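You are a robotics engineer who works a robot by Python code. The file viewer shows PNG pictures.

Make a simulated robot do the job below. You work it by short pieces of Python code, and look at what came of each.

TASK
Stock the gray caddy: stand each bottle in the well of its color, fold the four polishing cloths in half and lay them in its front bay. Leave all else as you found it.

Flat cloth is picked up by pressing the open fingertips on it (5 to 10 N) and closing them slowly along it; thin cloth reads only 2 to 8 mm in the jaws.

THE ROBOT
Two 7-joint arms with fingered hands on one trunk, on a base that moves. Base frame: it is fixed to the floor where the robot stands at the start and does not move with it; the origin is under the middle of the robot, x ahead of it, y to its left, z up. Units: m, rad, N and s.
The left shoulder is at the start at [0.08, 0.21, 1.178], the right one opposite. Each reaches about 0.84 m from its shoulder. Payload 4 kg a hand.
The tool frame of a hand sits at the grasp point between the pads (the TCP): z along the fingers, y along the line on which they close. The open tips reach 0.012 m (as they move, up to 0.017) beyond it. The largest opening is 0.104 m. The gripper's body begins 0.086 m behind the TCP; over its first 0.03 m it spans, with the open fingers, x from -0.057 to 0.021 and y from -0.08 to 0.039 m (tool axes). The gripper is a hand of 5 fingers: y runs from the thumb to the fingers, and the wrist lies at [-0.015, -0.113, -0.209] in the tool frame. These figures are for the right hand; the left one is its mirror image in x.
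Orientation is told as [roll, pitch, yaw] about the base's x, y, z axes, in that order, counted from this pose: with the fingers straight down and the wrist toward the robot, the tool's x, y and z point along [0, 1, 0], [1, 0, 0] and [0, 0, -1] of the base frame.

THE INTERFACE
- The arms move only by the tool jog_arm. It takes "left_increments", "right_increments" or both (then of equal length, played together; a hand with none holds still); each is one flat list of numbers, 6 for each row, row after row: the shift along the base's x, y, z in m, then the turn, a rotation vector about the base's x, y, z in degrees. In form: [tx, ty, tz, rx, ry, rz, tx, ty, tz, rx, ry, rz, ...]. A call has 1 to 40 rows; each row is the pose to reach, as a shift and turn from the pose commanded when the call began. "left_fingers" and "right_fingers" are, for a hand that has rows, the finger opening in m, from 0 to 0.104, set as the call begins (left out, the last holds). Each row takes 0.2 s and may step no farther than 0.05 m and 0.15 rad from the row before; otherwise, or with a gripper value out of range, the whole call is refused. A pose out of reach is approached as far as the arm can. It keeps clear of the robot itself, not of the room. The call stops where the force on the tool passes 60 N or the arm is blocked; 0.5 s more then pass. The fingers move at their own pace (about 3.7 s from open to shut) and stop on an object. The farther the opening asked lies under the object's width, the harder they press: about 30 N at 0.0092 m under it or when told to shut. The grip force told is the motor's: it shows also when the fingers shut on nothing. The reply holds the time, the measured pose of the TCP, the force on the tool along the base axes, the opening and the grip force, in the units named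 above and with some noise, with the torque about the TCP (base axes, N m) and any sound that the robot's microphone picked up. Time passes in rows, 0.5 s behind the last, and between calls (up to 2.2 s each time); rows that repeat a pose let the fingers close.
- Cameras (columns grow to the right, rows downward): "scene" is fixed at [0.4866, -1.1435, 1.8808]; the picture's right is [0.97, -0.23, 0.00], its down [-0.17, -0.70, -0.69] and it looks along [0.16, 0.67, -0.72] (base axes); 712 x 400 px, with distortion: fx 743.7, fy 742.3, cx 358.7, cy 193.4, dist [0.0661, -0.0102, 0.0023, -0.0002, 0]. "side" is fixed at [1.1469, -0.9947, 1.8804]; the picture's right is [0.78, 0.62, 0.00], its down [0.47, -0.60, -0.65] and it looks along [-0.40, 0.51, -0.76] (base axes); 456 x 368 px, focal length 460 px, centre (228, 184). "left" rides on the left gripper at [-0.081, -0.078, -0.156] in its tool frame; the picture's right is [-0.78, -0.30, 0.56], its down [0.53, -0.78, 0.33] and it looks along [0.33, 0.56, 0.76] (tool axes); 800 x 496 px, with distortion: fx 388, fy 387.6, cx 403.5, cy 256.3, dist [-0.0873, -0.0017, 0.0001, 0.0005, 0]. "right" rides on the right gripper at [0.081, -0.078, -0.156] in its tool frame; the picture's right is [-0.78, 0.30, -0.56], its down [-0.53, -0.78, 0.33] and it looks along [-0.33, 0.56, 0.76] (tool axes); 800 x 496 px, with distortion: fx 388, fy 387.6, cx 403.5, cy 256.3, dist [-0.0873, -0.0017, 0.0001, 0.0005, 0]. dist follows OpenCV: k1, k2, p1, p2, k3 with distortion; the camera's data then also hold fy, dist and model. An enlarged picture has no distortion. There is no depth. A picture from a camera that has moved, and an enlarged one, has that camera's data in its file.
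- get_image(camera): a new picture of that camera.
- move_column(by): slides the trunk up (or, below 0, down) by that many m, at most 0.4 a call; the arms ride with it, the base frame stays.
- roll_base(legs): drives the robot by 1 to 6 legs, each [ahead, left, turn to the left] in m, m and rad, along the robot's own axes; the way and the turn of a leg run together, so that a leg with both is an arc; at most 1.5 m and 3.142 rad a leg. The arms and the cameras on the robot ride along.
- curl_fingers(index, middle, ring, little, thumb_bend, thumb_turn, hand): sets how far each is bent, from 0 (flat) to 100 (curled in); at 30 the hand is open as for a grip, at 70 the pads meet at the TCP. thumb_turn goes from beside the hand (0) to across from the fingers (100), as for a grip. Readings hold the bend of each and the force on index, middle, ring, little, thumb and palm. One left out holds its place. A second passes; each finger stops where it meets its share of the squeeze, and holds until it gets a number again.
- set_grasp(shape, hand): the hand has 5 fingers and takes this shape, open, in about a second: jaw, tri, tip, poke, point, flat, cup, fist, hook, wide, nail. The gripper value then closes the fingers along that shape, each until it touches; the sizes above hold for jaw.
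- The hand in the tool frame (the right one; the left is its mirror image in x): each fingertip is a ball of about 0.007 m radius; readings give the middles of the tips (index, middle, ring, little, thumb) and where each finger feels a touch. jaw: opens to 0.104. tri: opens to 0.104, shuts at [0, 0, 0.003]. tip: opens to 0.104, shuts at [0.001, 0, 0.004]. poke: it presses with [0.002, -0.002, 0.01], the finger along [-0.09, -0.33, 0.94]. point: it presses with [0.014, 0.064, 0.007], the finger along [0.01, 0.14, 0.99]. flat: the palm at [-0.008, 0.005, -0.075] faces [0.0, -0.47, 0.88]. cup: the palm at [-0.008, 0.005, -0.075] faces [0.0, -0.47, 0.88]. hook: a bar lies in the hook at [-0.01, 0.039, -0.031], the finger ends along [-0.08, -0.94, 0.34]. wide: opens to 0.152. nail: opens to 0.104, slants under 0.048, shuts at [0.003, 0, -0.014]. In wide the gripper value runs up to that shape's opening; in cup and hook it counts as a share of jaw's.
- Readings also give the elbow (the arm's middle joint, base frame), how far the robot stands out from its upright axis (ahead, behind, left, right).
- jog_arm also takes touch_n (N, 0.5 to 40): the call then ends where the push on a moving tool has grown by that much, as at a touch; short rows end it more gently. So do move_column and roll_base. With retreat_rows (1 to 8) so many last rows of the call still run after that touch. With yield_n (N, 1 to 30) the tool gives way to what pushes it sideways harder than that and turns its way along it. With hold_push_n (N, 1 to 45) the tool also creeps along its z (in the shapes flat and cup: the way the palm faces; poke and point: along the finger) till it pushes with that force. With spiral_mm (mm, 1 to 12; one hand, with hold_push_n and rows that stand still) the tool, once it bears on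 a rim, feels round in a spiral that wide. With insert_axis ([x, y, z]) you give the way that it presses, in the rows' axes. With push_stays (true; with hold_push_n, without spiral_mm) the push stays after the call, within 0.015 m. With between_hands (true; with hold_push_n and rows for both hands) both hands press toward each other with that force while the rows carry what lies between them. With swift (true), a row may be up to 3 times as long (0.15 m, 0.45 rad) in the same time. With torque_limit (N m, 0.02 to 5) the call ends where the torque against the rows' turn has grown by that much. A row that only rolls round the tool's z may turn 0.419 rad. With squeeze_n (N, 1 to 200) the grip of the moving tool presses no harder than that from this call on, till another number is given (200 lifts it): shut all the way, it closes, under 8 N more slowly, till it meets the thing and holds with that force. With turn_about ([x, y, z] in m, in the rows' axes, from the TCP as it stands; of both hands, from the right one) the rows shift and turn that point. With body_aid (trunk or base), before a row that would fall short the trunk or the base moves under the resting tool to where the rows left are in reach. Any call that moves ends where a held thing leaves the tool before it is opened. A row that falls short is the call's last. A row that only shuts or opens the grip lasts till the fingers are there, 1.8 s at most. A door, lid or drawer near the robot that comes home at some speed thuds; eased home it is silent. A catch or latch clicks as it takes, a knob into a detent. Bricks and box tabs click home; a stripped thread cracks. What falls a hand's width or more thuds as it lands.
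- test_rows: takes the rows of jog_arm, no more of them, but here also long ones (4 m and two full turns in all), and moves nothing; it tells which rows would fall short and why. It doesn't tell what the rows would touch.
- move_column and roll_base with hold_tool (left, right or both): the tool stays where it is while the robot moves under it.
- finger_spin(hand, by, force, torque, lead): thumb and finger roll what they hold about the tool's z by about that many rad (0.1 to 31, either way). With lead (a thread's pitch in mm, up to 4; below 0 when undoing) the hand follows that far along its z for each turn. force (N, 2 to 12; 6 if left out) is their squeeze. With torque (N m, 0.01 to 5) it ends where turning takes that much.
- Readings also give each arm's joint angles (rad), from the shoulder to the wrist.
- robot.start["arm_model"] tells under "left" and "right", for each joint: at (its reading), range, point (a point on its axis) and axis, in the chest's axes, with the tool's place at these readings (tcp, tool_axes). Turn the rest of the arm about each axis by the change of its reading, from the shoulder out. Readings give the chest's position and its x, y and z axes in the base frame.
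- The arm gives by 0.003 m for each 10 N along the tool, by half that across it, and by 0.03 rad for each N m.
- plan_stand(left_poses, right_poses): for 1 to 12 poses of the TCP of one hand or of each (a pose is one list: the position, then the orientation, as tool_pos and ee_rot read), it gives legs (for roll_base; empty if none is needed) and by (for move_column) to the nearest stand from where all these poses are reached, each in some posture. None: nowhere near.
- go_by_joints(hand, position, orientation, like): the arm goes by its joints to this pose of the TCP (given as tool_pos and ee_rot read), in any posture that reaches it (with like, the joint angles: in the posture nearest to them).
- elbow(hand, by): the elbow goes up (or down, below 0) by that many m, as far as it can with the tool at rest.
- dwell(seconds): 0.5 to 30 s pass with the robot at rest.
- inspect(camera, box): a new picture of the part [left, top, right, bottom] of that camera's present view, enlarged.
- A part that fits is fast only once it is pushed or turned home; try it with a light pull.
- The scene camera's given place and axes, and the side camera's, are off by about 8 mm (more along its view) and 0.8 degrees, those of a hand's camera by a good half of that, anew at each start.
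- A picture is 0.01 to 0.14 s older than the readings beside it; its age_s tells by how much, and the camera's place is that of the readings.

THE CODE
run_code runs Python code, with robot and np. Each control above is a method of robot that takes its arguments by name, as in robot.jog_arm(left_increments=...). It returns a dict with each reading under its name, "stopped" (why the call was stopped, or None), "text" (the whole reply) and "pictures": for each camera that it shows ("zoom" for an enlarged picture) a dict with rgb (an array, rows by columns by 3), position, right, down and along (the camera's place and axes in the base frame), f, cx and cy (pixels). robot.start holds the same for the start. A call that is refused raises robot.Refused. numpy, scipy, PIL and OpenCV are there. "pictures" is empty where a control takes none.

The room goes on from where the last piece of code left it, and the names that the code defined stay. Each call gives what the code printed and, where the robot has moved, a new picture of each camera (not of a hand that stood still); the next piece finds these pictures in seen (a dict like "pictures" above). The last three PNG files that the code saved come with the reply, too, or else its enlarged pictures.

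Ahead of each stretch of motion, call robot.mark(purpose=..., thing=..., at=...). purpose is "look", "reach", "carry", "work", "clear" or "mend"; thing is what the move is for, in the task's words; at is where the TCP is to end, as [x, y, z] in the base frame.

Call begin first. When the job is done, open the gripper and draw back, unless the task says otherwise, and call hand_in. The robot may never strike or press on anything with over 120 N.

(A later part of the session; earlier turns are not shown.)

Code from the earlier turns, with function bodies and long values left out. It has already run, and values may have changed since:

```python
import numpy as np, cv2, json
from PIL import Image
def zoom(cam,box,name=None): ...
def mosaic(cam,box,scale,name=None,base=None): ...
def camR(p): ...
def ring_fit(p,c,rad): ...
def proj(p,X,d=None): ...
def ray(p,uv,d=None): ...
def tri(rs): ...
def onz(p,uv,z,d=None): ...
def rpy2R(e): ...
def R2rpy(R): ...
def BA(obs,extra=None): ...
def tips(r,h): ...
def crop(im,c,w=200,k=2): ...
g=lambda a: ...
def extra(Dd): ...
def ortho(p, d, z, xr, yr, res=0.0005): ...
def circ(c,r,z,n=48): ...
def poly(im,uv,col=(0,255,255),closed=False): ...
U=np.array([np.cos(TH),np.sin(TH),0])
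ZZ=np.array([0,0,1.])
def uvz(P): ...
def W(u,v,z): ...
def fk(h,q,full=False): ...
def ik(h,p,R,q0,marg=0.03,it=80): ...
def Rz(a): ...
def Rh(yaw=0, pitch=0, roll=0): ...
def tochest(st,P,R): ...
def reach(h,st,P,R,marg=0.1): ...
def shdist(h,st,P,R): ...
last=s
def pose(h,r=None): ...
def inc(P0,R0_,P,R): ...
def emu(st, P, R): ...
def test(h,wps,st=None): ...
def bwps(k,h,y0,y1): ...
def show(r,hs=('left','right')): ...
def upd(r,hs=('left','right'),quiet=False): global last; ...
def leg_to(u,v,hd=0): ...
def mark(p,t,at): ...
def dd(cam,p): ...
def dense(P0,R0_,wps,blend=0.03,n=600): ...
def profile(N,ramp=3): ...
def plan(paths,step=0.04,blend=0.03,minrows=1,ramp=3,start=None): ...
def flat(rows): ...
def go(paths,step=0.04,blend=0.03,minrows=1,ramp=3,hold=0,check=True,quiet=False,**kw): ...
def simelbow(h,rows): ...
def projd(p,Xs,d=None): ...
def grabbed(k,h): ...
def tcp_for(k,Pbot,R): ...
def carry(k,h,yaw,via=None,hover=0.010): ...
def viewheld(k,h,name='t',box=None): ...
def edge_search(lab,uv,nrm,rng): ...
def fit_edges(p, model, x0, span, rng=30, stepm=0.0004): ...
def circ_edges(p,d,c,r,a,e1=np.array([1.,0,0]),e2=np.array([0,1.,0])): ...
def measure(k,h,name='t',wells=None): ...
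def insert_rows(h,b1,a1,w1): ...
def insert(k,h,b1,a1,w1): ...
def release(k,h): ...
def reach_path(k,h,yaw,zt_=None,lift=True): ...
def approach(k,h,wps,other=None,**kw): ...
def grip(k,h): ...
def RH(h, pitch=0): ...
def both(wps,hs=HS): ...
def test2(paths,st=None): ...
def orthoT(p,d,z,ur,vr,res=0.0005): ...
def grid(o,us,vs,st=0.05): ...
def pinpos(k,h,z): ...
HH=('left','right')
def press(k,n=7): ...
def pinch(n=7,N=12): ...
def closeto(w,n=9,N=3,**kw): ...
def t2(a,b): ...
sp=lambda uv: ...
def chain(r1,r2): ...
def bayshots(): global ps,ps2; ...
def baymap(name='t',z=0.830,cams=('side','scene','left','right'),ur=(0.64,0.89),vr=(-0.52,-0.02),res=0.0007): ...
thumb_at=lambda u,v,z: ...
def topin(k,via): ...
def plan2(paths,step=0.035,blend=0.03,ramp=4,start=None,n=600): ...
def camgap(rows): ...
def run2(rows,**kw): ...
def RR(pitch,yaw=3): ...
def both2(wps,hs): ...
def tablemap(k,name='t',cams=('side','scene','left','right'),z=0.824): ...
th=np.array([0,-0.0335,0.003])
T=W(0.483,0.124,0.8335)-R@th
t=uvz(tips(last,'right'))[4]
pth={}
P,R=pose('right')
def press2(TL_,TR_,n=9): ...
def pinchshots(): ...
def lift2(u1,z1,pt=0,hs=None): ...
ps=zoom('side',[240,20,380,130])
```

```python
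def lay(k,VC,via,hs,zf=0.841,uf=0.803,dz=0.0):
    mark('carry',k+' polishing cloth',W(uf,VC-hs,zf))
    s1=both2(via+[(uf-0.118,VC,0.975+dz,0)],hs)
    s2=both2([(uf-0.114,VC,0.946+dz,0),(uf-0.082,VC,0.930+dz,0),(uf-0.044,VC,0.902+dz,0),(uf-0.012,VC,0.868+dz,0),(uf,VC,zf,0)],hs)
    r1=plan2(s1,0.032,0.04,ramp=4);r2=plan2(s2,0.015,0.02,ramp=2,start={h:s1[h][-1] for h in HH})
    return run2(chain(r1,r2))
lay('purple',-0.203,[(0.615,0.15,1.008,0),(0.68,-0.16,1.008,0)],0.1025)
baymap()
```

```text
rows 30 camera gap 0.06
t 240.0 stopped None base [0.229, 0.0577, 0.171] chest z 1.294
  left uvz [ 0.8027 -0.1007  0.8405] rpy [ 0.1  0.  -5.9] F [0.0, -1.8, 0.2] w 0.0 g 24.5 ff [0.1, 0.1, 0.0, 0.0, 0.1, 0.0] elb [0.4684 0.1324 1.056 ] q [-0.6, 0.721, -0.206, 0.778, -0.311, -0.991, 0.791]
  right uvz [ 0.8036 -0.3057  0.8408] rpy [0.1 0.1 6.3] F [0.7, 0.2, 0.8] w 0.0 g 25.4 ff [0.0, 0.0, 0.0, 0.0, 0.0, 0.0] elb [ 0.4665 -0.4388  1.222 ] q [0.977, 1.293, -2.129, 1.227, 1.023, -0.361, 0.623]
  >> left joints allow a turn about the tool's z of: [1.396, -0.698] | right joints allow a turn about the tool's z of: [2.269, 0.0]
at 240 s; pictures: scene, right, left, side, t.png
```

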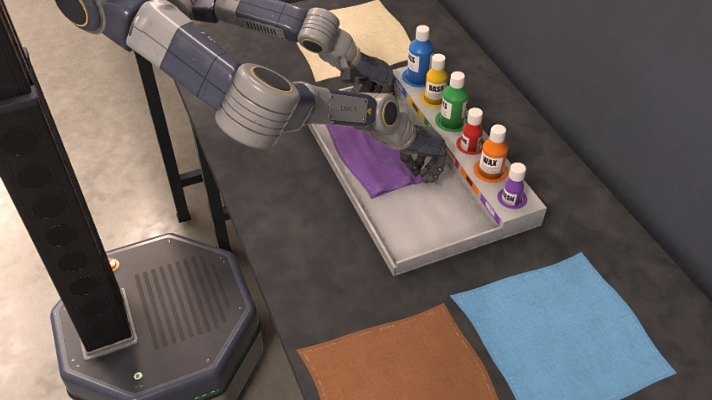

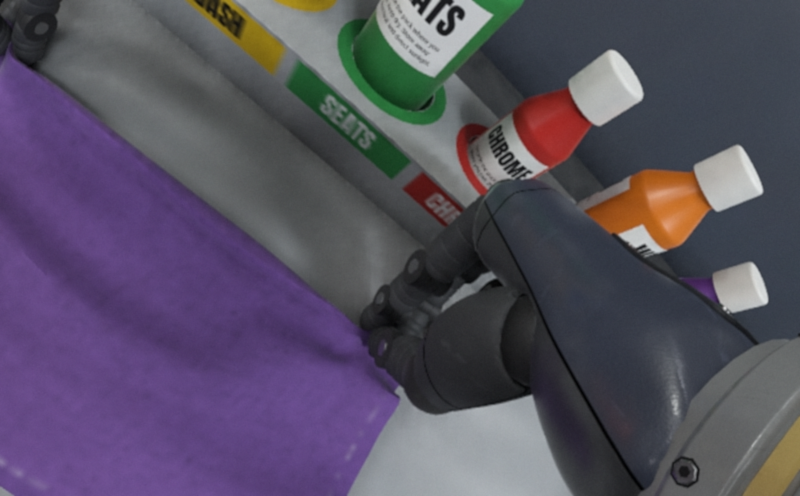

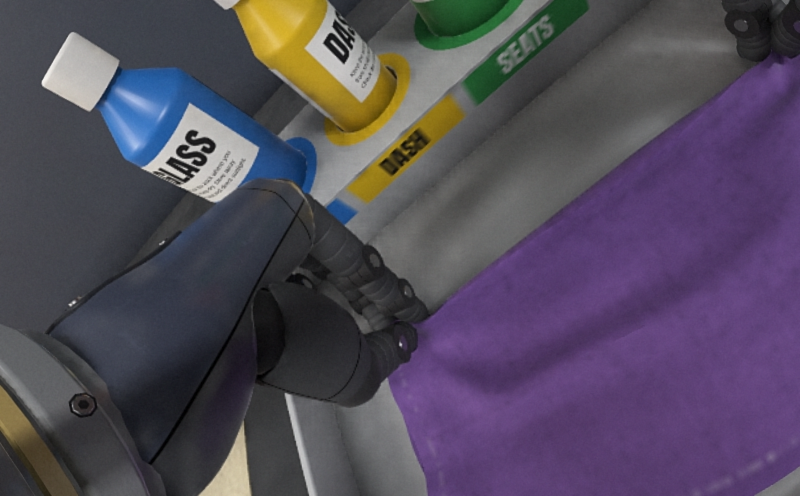

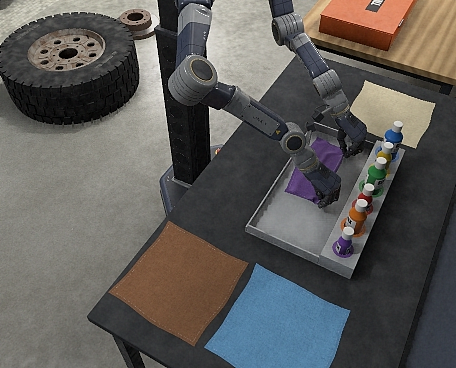

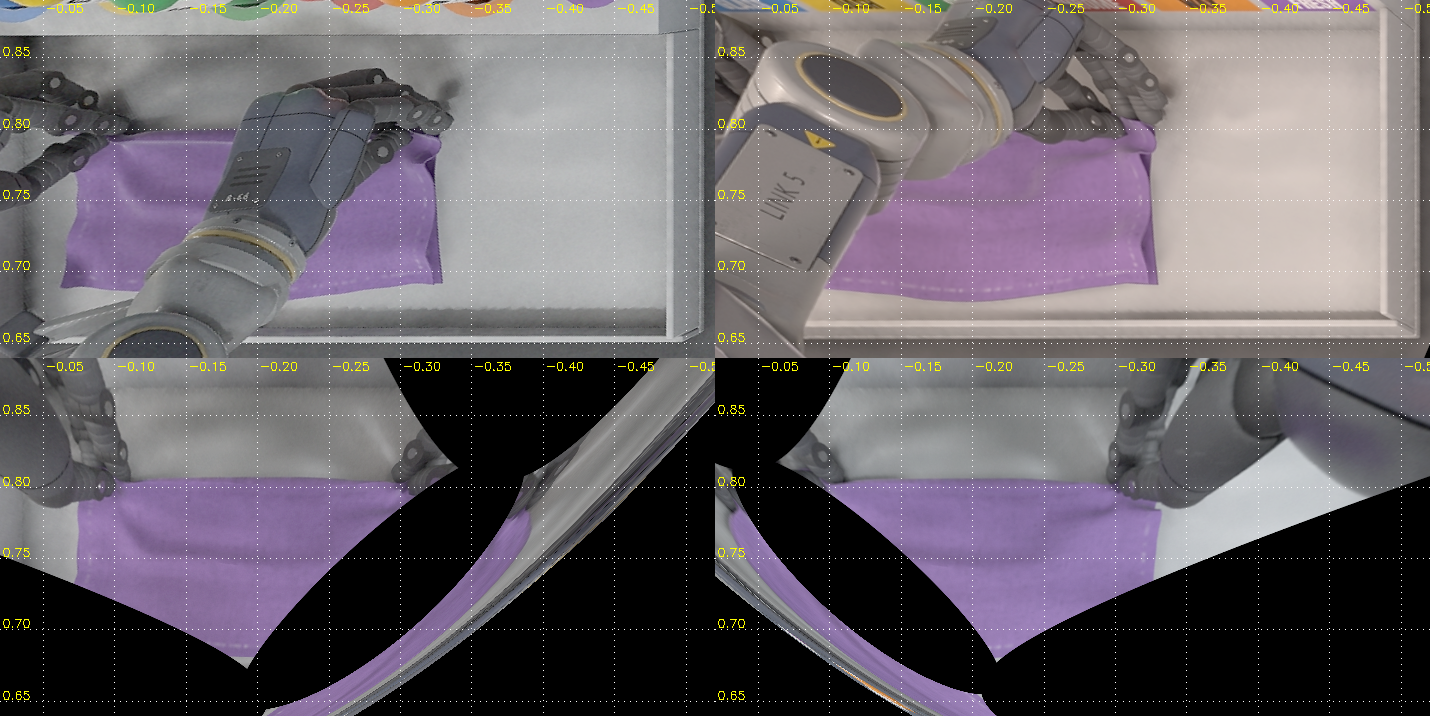

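```python
def letgo(k):
    P,R=pose('right');mark('clear',k+' polishing cloth',P+0.04*ZZ)
    prof=[(0,0),(0.002,0),(0.005,0),(0.008,0.001),(0.011,0.002),(0.014,0.004),(0.017,0.009),(0.017,0.02),(0.012,0.036)]
    rows={h:np.array([np.r_[a*U+b*ZZ,0,0,0] for a,b in prof]) for h in HH}
    upd(robot.jog_arm(**flat(rows),left_fingers=0.026,right_fingers=0.026))
letgo('purple')
mark('reach','beige polishing cloth',pinpos('beige','right',0.833))
run2(plan2(topin('beige',[(0.79,-0.17,0.915),(0.79,0.13,0.915)])),left_fingers=0.046,right_fingers=0.046)
baymap(cams=('side','scene'))
```

```text
t 243.0 stopped None base [0.229, 0.0577, 0.171] chest z 1.2956
  left uvz [ 0.8151 -0.1006  0.8759] rpy [ 0.2  0.  -5.9] F [0.0, -0.7, -0.2] w 0.0275 g 0.0 ff [0.0, 0.0, 0.0, 0.0, 0.0, 0.1] elb [0.4778 0.1278 1.065 ] q [-0.588, 0.764, -0.194, 0.822, -0.283, -1.065, 0.731]
  right uvz [ 0.816  -0.306   0.8762] rpy [0.1 0.1 6.3] F [1.2, -0.3, -1.4] w 0.0269 g 0.1 ff [0.0, 0.1, 0.0, 0.0, 0.1, 0.1] elb [ 0.4732 -0.4409  1.249 ] q [0.962, 1.381, -2.114, 1.262, 1.136, -0.398, 0.581]
  >> left joints allow a turn about the tool's z of: [1.396, -0.698] | right joints allow a turn about the tool's z of: [2.269, 0.0]
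rows 17 camera gap 0.063
t 247.6 stopped None base [0.229, 0.0577, 0.171] chest z 1.2953
  left uvz [0.8609 0.2861 0.8388] rpy [ 0.1 -0.1 -6.3] F [-0.4, -1.9, -0.3] w 0.0451 g 0.1 ff [0.0, 0.0, 0.1, 0.0, 0.0, 0.0] elb [0.453  0.2494 1.029 ] q [0.138, 0.548, 0.08, 1.028, 0.19, -0.962, -0.394]
  right uvz [0.8559 0.0756 0.8377] rpy [-0.2 -0.3  5.9] F [0.8, 0.6, -1.2] w 0.045 g 0.0 ff [0.0, 0.0, 0.0, 0.0, 0.0, 0.0] elb [ 0.5885 -0.181   1.168 ] q [-0.094, 1.121, -1.723, 0.74, 0.677, -0.789, 1.218]
  >> left joints allow a turn about the tool's z of: [1.047, -1.745] | right joints allow a turn about the tool's z of: [0.698, -0.349]
at 248 s; pictures: scene, right, left, side, t.png
```

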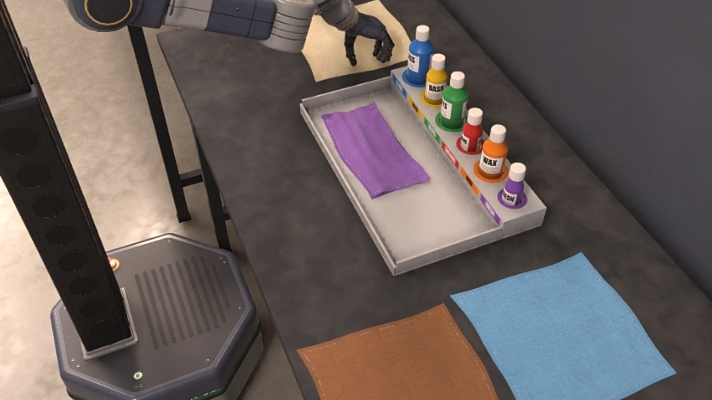

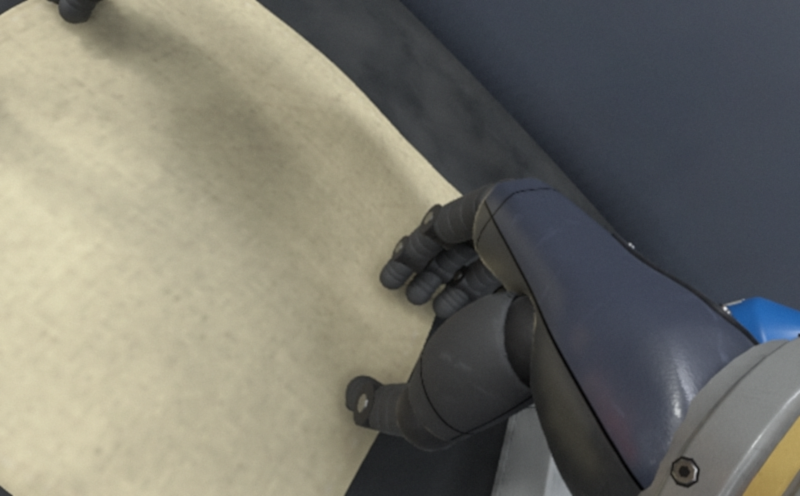

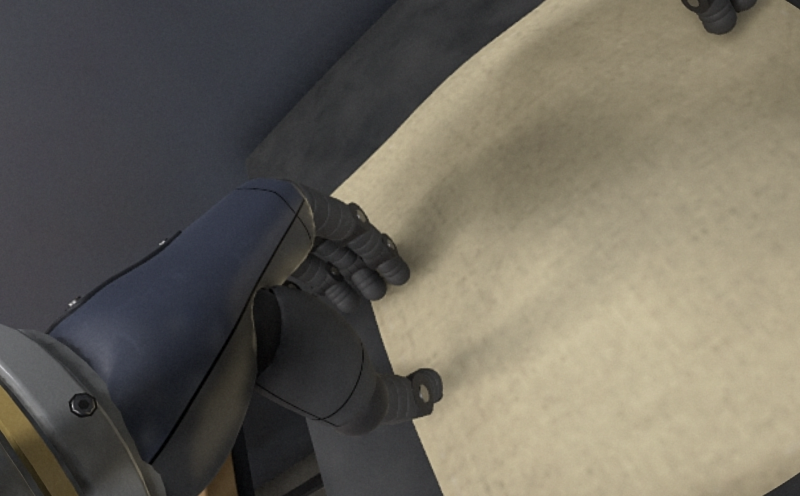

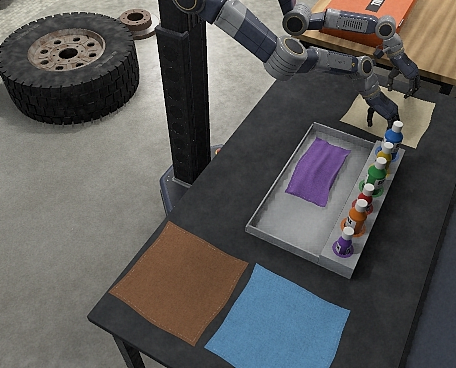

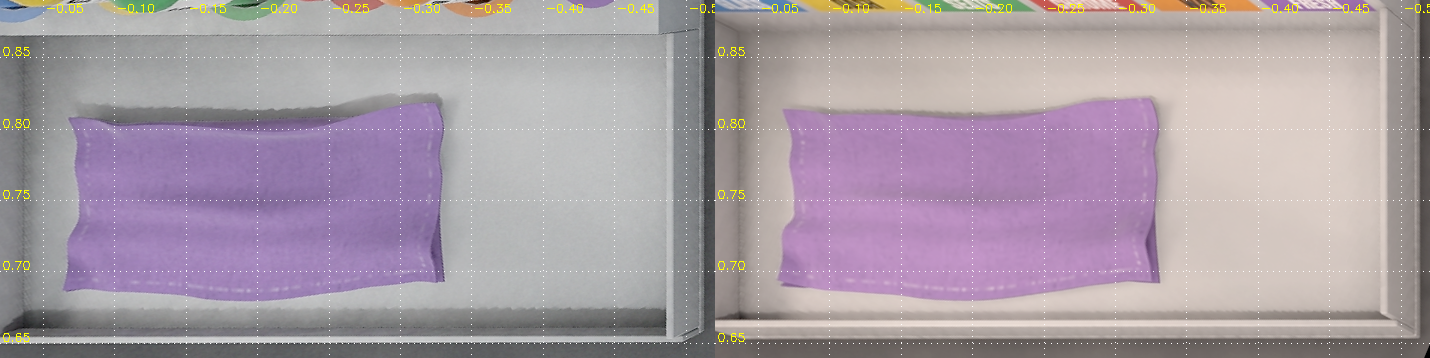

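```python
mark('work','beige polishing cloth',pinpos('beige','right',0.832))
press2(pinpos('beige','left',0.835),pinpos('beige','right',0.835))
closeto(0.0,n=9,N=4,squeeze_n=25)
pinchshots();tablemap('beige')
```

```text
t 249.6 stopped None base [0.2289, 0.0577, 0.171] chest z 1.2954
  left uvz [0.8616 0.2852 0.8324] rpy [-0.3 -0.2 -5.9] F [-3.3, -1.8, 10.3] w 0.0462 g 0.2 ff [0.1, 0.0, 0.0, 0.0, 0.0, 0.0] elb [0.4561 0.2499 1.031 ] q [0.136, 0.559, 0.082, 0.981, 0.195, -0.929, -0.391]
  right uvz [0.856  0.0761 0.8327] rpy [ 0.1 -0.1  5.8] F [1.4, -0.9, 8.1] w 0.0438 g 0.1 ff [0.0, 0.0, 0.1, 0.0, 0.1, 0.1] elb [ 0.5865 -0.1746  1.164 ] q [-0.119, 1.108, -1.703, 0.686, 0.695, -0.764, 1.189]
  >> left joints allow a turn about the tool's z of: [1.047, -1.745] | right joints allow a turn about the tool's z of: [0.698, -0.349]
[0.8908 0.2764 0.8286 0.8925 0.2929 0.8283 0.8313 0.2883 0.8295]
[0.8851 0.0853 0.828  0.8867 0.0683 0.8287 0.8249 0.0727 0.8289]
t 252.5 stopped None base [0.2289, 0.0578, 0.171] chest z 1.2954
  left uvz [0.8656 0.2873 0.8323] rpy [-0.4 -0.9 -5.6] F [3.5, 0.3, 10.1] w 0.0 g 24.6 ff [0.1, 0.0, 0.0, 0.0, 0.0, 0.1] elb [0.4563 0.2509 1.031 ] q [0.14, 0.56, 0.084, 0.979, 0.202, -0.915, -0.398]
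  right uvz [0.8584 0.0782 0.8318] rpy [ 0.4 -0.4  5.9] F [0.9, 3.8, 11.6] w 0.0022 g 25.1 ff [0.1, 0.0, 0.0, 0.1, 0.1, 0.0] elb [ 0.5865 -0.1746  1.163 ] q [-0.119, 1.107, -1.702, 0.686, 0.684, -0.756, 1.197]
  >> left joints allow a turn about the tool's z of: [1.047, -1.571] | right joints allow a turn about the tool's z of: [0.698, -0.349]
[4.28, -0.65, 9.8] [0.21, -0.44, 0.12] [[-0.0087, 0.0033, 0.0042], [0.0103, 0.0036, 0.003], [0.0271, 0.0007, -0.0003], [0.0431, 0.0027, -0.0118], [0.0001, 0.0008, -0.0019]]
[3.44, 0.16, 10.27] [-0.18, -0.01, -0.01] [[0.0058, 0.0026, 0.0045], [-0.0098, 0.0089, 0.002], [-0.0266, 0.0018, -0.0002], [-0.0432, 0.0035, -0.0118], [-0.0015, -0.0015, -0.0017]]
at 253 s; pictures: scene, right, left, side, t2.png, t.png
```

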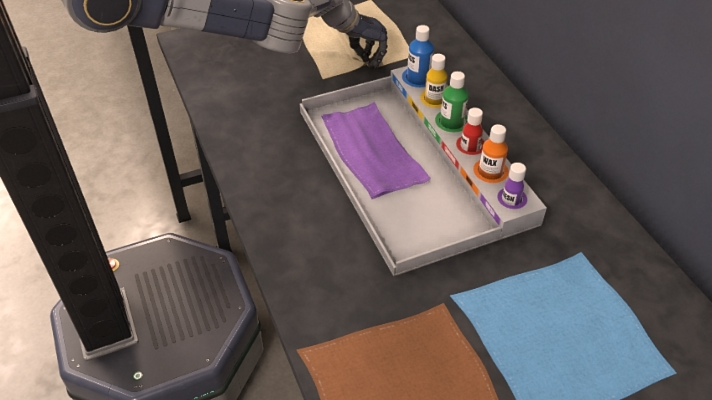

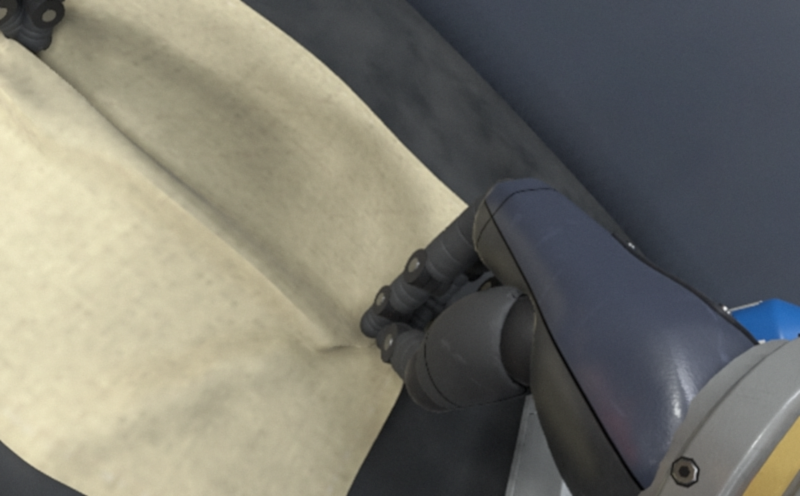

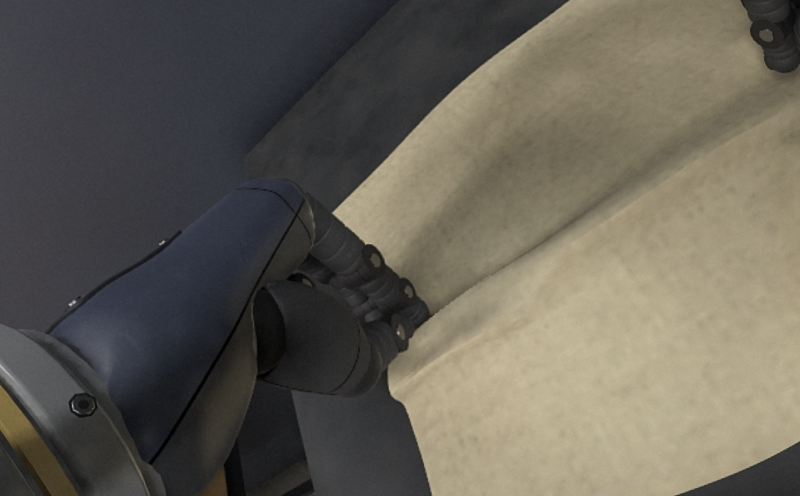

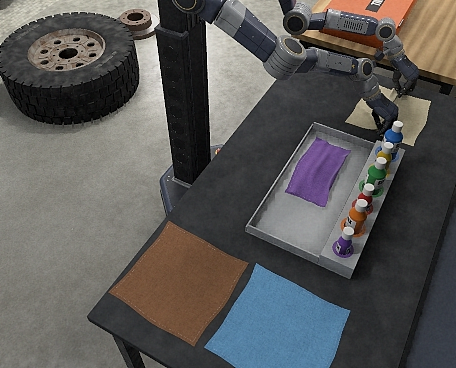

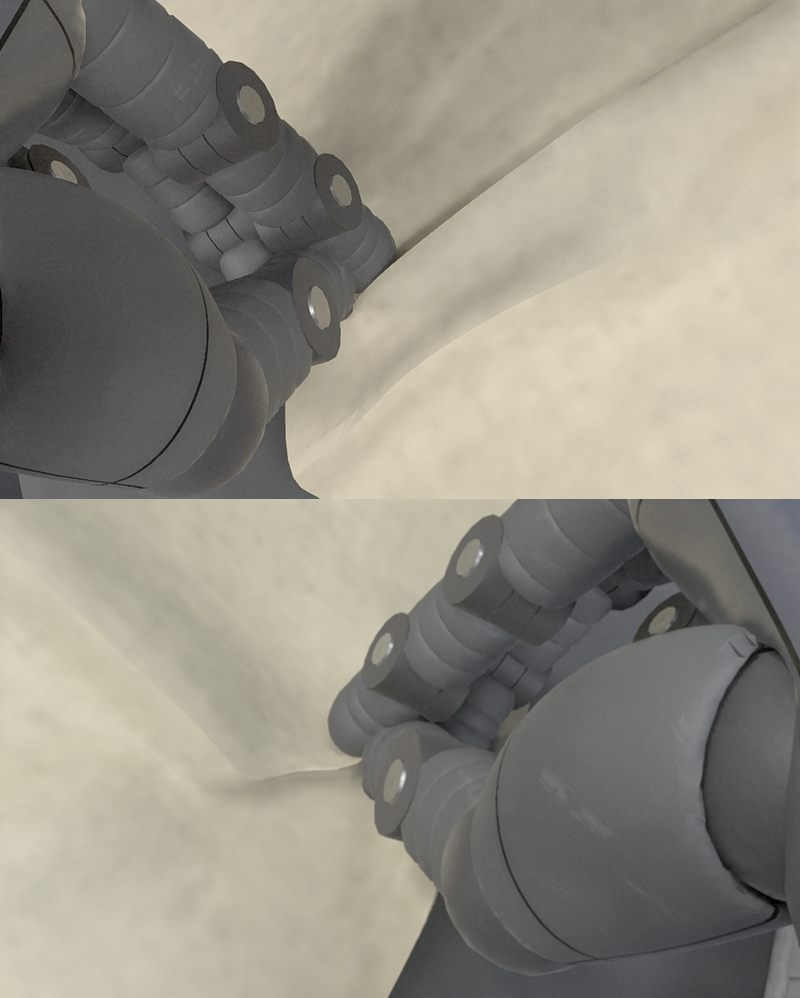

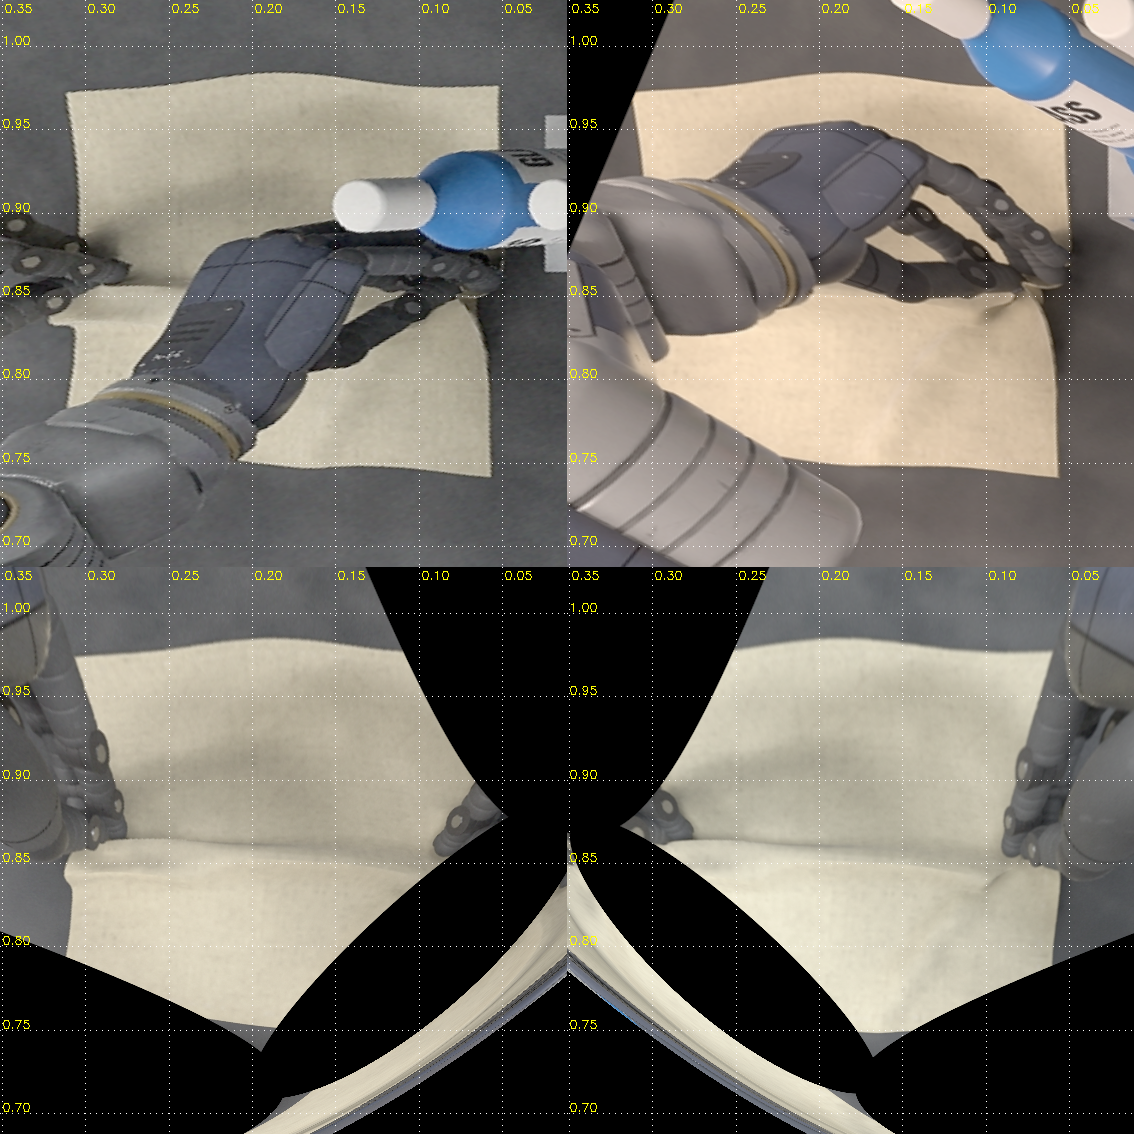

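```python
import inspect as _i
pinchshots(); tablemap('beige')
show(last)
```

```text
t 252.5 stopped None base [0.2289, 0.0578, 0.171] chest z 1.2954
  left uvz [0.8656 0.2873 0.8323] rpy [-0.4 -0.9 -5.6] F [3.5, 0.3, 10.1] w 0.0 g 24.6 ff [0.1, 0.0, 0.0, 0.0, 0.0, 0.1] elb [0.4563 0.2509 1.031 ] q [0.14, 0.56, 0.084, 0.979, 0.202, -0.915, -0.398]
  right uvz [0.8584 0.0782 0.8318] rpy [ 0.4 -0.4  5.9] F [0.9, 3.8, 11.6] w 0.0022 g 25.1 ff [0.1, 0.0, 0.0, 0.1, 0.1, 0.0] elb [ 0.5865 -0.1746  1.163 ] q [-0.119, 1.107, -1.702, 0.686, 0.684, -0.756, 1.197]
  >> left joints allow a turn about the tool's z of: [1.047, -1.571] | right joints allow a turn about the tool's z of: [0.698, -0.349]
at 253 s; pictures: t2.png, t.png
```

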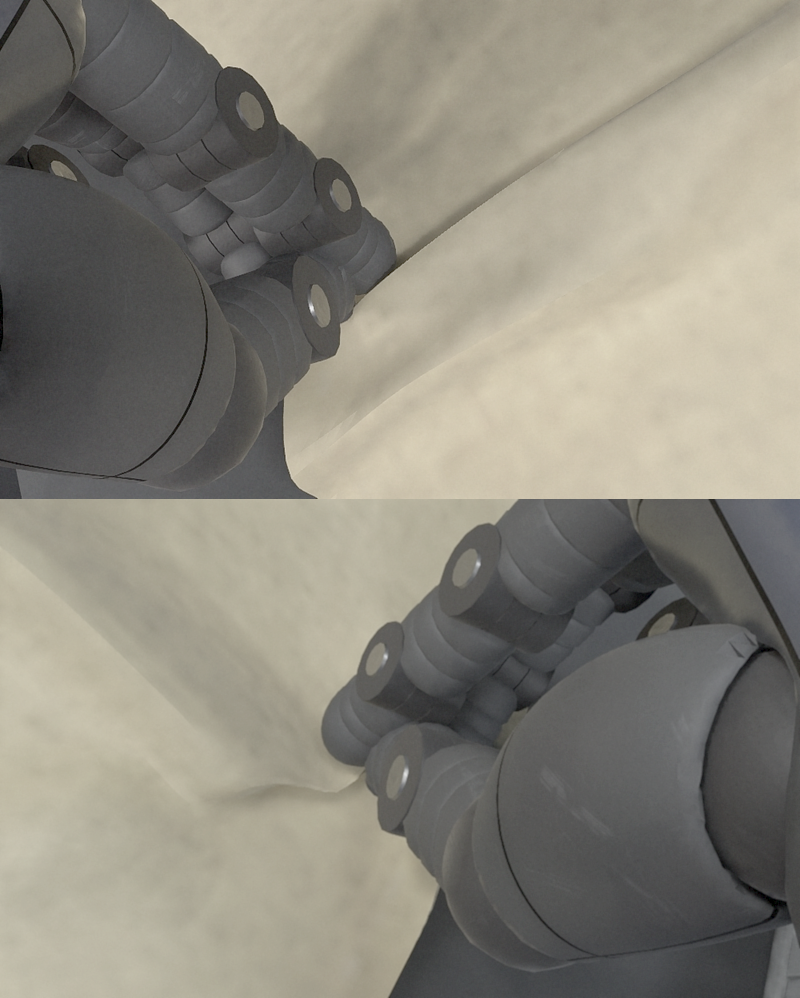

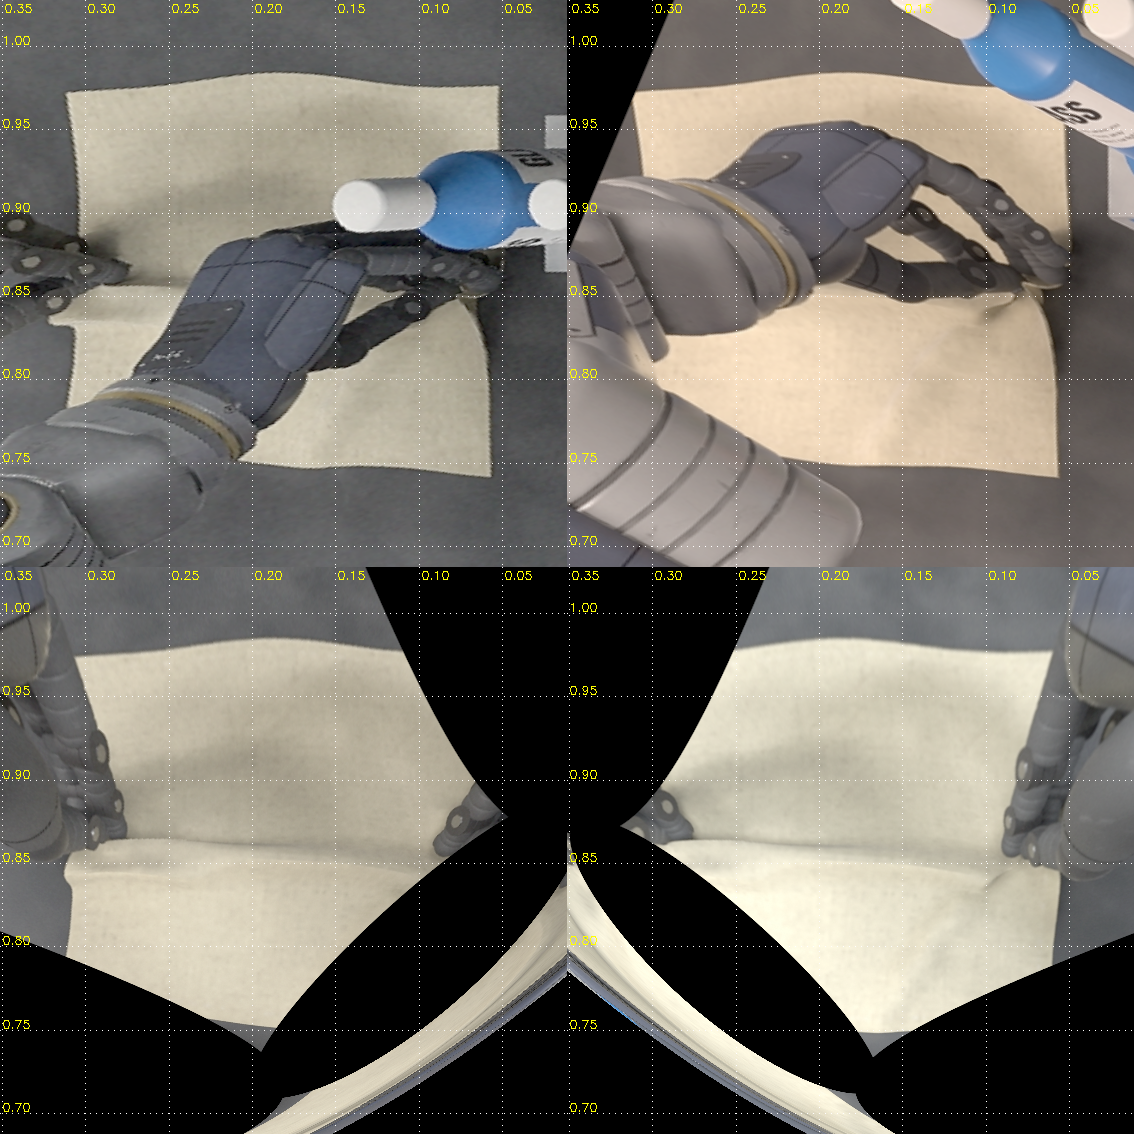

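```python
P,R=pose('right');mark('carry','beige polishing cloth',P+0.03*ZZ)
rows={h:np.array([np.r_[b*ZZ,0,0,0] for b in (0.004,0.011,0.02,0.028,0.033)]) for h in HH}
upd(robot.jog_arm(**flat(rows)))
pinchshots(); tablemap('beige')
```

```text
t 254.1 stopped stopped in row 5 (left hand): the held thing left the tool; the commanded pose is now the measured one base [0.2289, 0.0576, 0.171] chest z 1.2952
  left uvz [0.861  0.2865 0.8517] rpy [-0.4  0.1 -5.9] F [-0.5, -0.9, -1.1] w 0.0 g 24.7 ff [0.0, 0.1, 0.0, 0.1, 0.1, 0.0] elb [0.4551 0.25   1.03  ] q [0.138, 0.555, 0.08, 1.059, 0.187, -1.005, -0.375]
  right uvz [0.8551 0.0765 0.8527] rpy [0.  0.1 5.9] F [0.2, -0.5, -1.1] w 0.0 g 24.8 ff [0.0, 0.0, 0.1, 0.0, 0.0, 0.0] elb [ 0.5905 -0.1874  1.172 ] q [-0.072, 1.138, -1.691, 0.787, 0.682, -0.831, 1.192]
  >> left joints allow a turn about the tool's z of: [1.047, -1.745] | right joints allow a turn about the tool's z of: [0.698, -0.524] | stopped in row 5 (left hand): the held thing left the tool; the commanded pose is now the measured one
at 254 s; pictures: scene, right, left, side, t2.png, t.png
```

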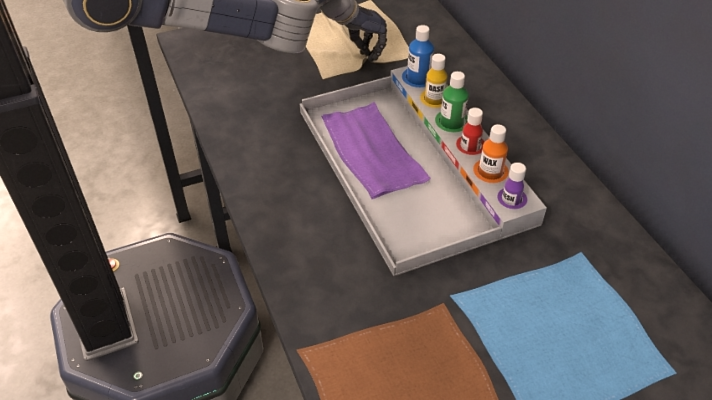

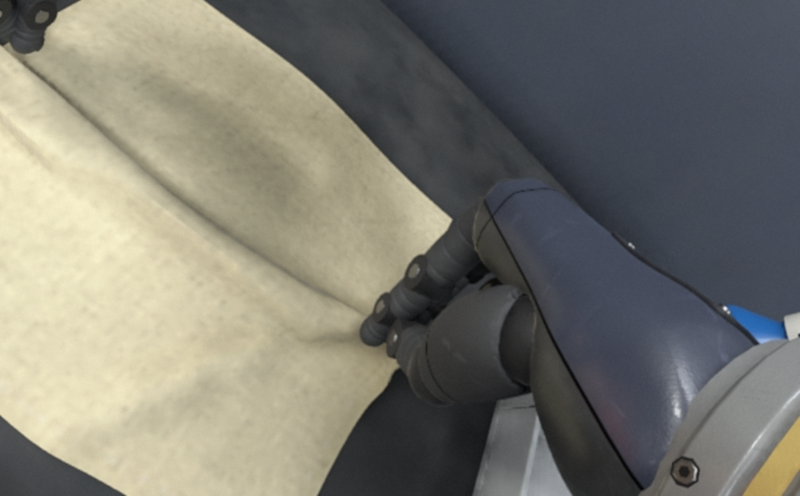

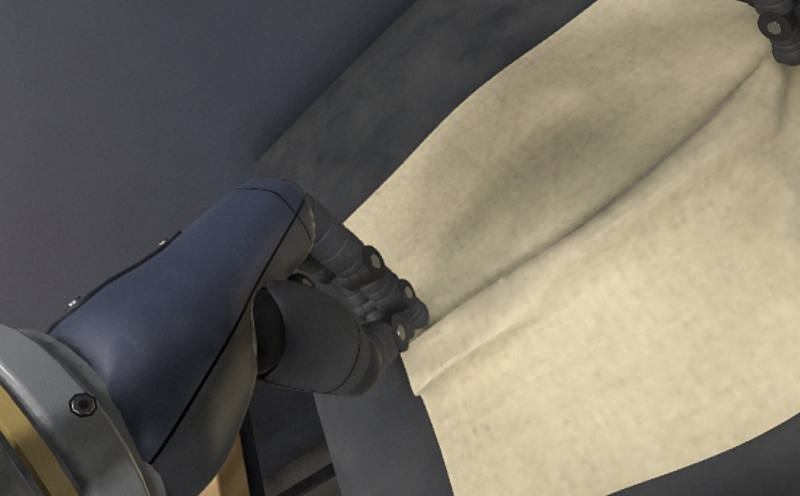

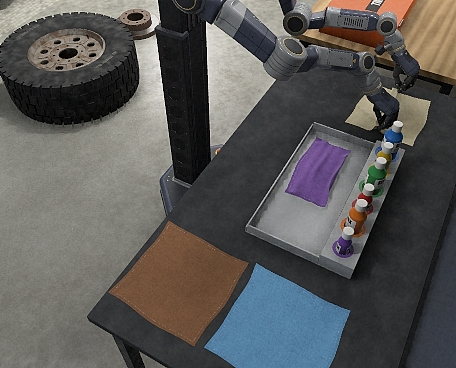

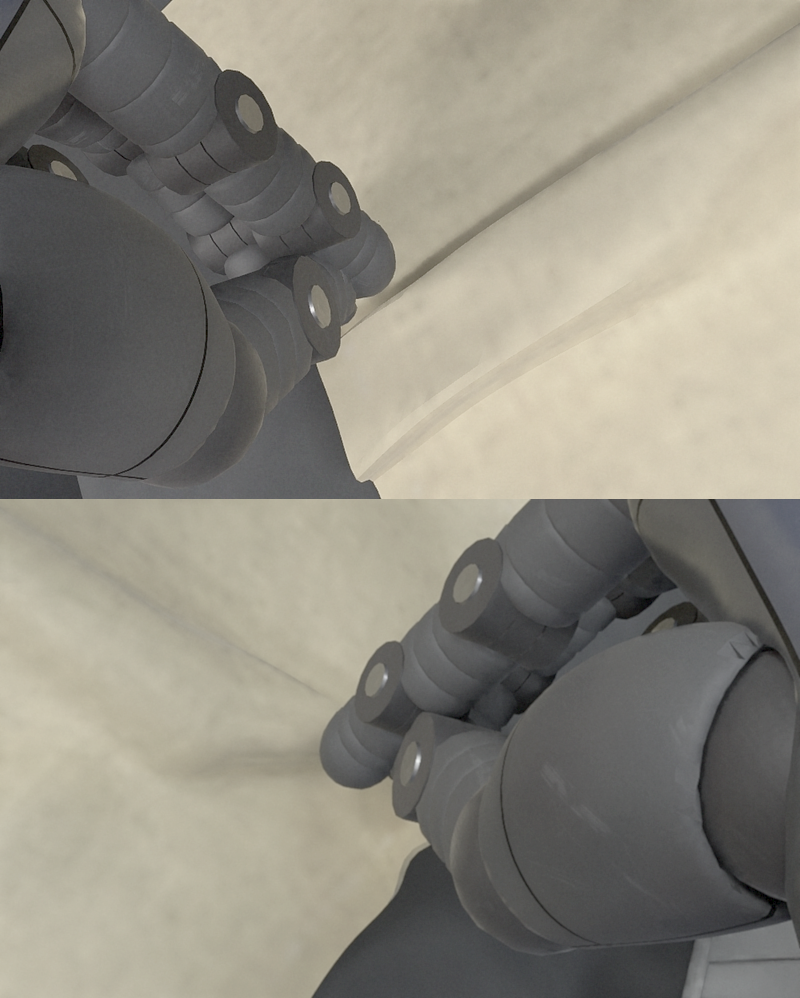

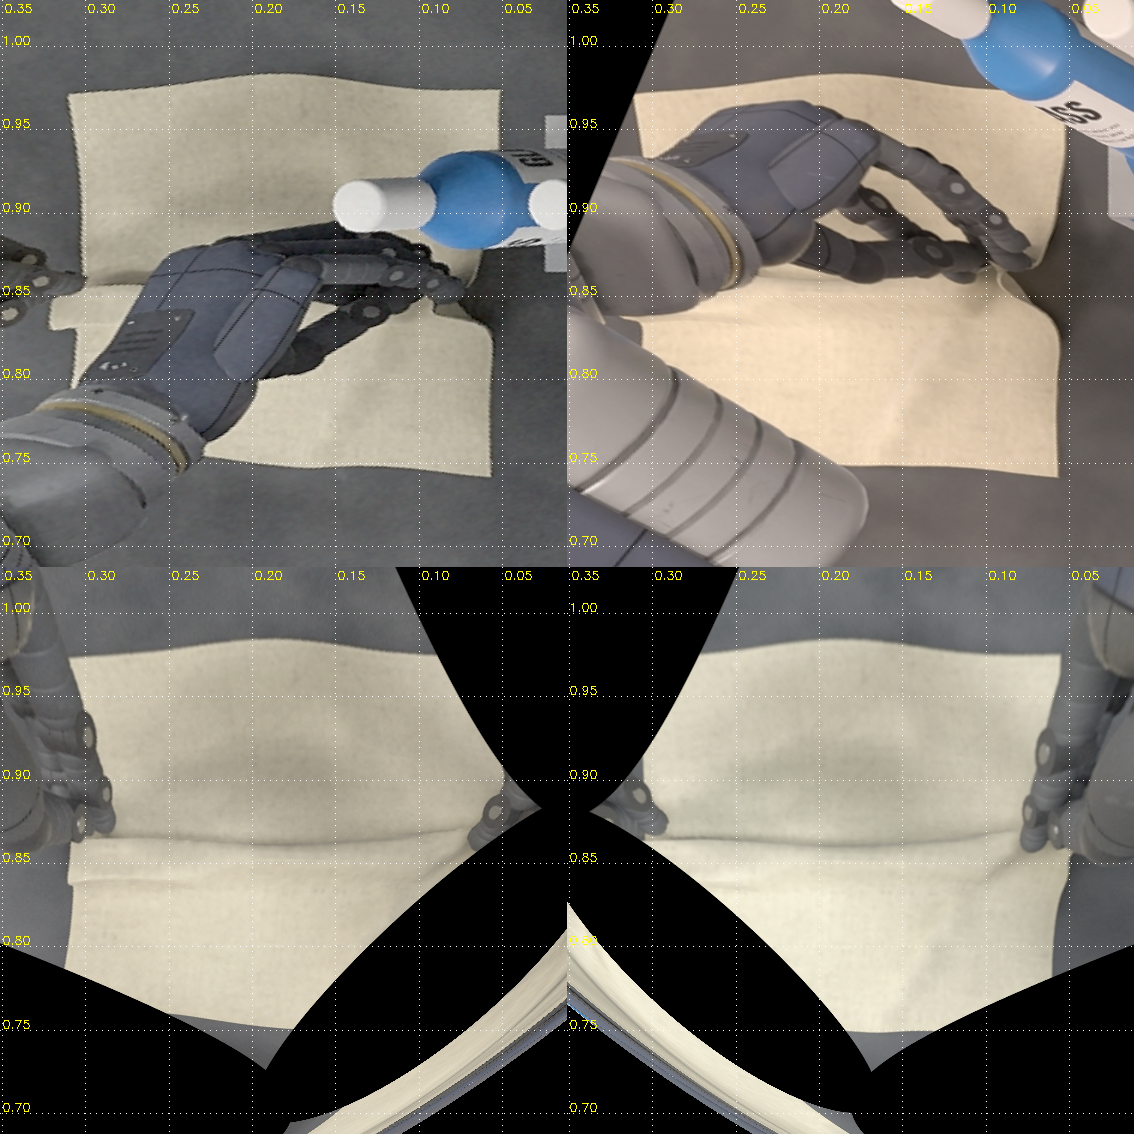

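```python
a=zoom('left',[660,0,800,110]);b=zoom('scene',[340,10,410,75]);c=zoom('side',[355,80,415,135]);d=zoom('right',[0,0,140,130])
def rs(p,w=600,h=480):
    im=g(p['rgb']);k=min(w/im.shape[1],h/im.shape[0]);im=cv2.resize(im,None,fx=k,fy=k,interpolation=cv2.INTER_CUBIC);o=np.zeros((h,w,3),np.uint8);o[:im.shape[0],:im.shape[1]]=im[:h,:w];return o
Image.fromarray(np.vstack([np.hstack([rs(a),rs(b)]),np.hstack([rs(c),rs(d)])])).save('t.png')
for h in HH: print(h,last[h+'_fingertips'],uvz(tips(last,h)))
print([k for k in last])
```

```text
left [[-0.0072, 0.0017, 0.0044], [0.0093, 0.0022, 0.004], [0.0271, 0.0007, -0.0003], [0.0431, 0.0027, -0.0118], [0.0011, 0.0004, -0.0009]] [[0.8619 0.2792 0.8473]
 [0.8641 0.2955 0.8476]
 [0.8645 0.3134 0.8518]
 [0.8681 0.3292 0.8632]
 [0.8615 0.2876 0.8526]]
right [[0.0066, -0.0022, 0.0019], [-0.0118, 0.0087, 0.0037], [-0.0276, -0.0013, -0.0004], [-0.0436, 0.0023, -0.0114], [-0.0042, 0.0032, -0.0021]] [[0.8523 0.0829 0.8508]
 [0.865  0.0657 0.849 ]
 [0.8567 0.0489 0.8531]
 [0.8619 0.0334 0.8641]
 [0.8588 0.0727 0.8548]]
['stopped', 'text', 'clock', 'left_tool_pos', 'left_ee_rot', 'left_force', 'left_moment', 'left_grip_width', 'left_grasp_force', 'left_shape', 'left_bend', 'left_finger forces', 'left_fingertips', 'left_joint angles', 'left_elbow', 'right_tool_pos', 'right_ee_rot', 'right_force', 'right_moment', 'right_grip_width', 'right_grasp_force', 'right_shape', 'right_bend', 'right_finger forces', 'right_fingertips', 'right_joint angles', 'right_elbow', "left joints allow a turn about the tool's z of", "right joints allow a turn about the tool's z of", 'trunk travel left (down, up)', 'robot x, y, heading', 'stands out', 'chest position', 'chest axes', 'stopped in row 5 (left hand)', 'pictures']
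at 254 s; pictures: t.png
```

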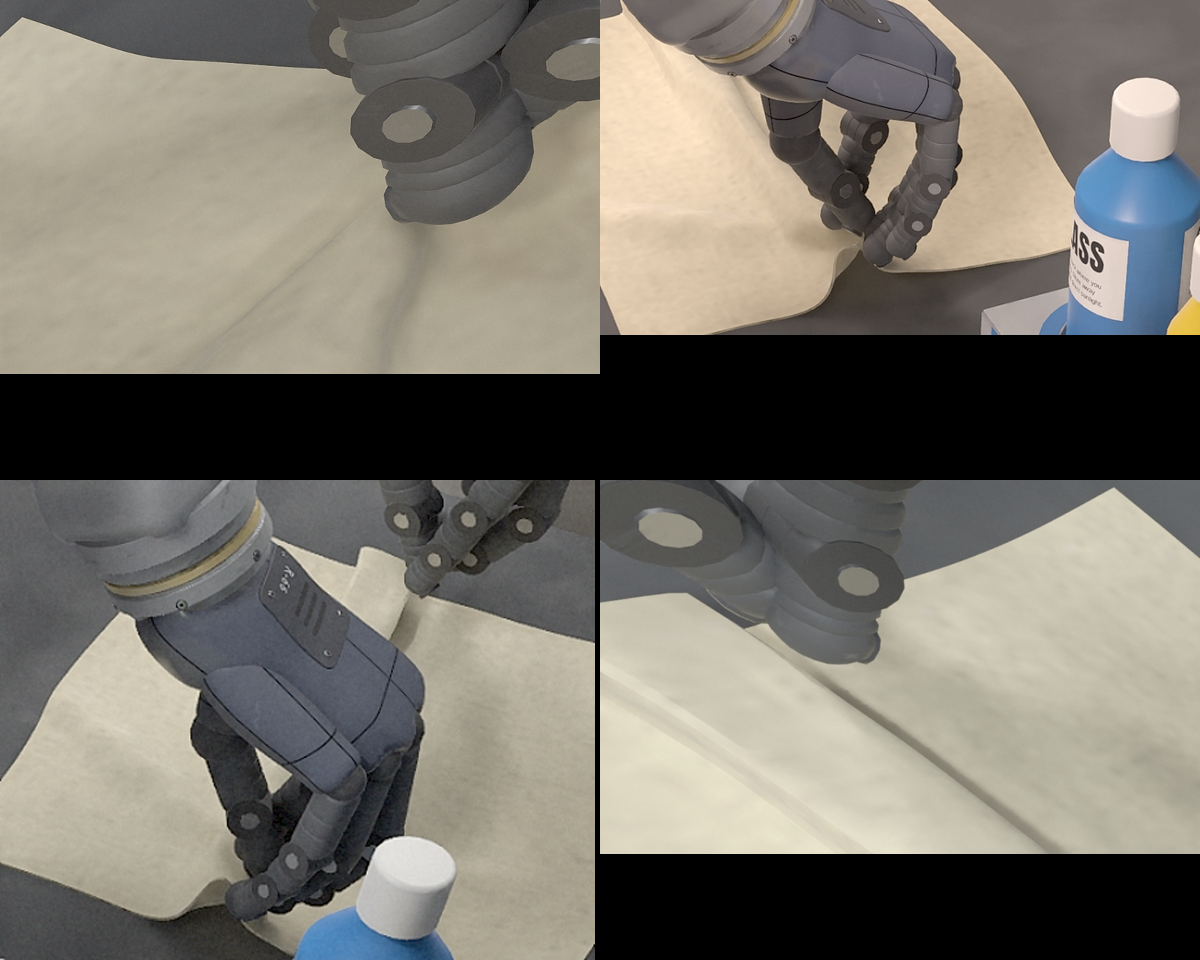

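```python
c=zoom('side',[370,78,415,112]);l=zoom('left',[370,300,490,420])
print(c['rgb'].shape,l['rgb'].shape)
def overlay(p,v0,k=2):
    im=cv2.resize(g(p['rgb']),None,fx=k,fy=k,interpolation=cv2.INTER_CUBIC).copy()
    def pr(P):
        d=P-np.array(p['position']);z=d@p['along'];return (int(k*(p['cx']+p['f']*(d@p['right'])/z)),int(k*(p['cy']+p['f']*(d@p['down'])/z)))
    for u in np.arange(0.81,0.891,0.01):
        cv2.line(im,pr(W(u,v0,0.8227)),pr(W(u,v0,0.8427)),(255,0,0),1);cv2.putText(im,'%d'%round(u*100),pr(W(u,v0,0.8427)),0,0.4,(255,255,0),1)
    for z in (0.8227,0.8327,0.8427): cv2.line(im,pr(W(0.81,v0,z)),pr(W(0.89,v0,z)),(0,0,255),1)
    return im
A=overlay(c,0.3105,2);B=overlay(l,0.3105,1.5)
H=max(A.shape[0],B.shape[0]);o=np.zeros((H,A.shape[1]+B.shape[1],3),np.uint8);o[:A.shape[0],:A.shape[1]]=A;o[:B.shape[0],A.shape[1]:]=B
Image.fromarray(o).save('t.png')
```

```text
(368, 456, 3) (499, 800, 3)
at 254 s; pictures: none, as the robot has not moved
```

View t.png

```text
The path t.png is not an absolute path, it should start with `/`. Maybe you meant /t.png?
```

```python
import os
Image.fromarray(cv2.resize(o,None,fx=0.85,fy=0.85)).save('t3.png');print(os.getcwd())
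```

```text
/workdir/runs/start0
at 254 s; pictures: t3.png
```

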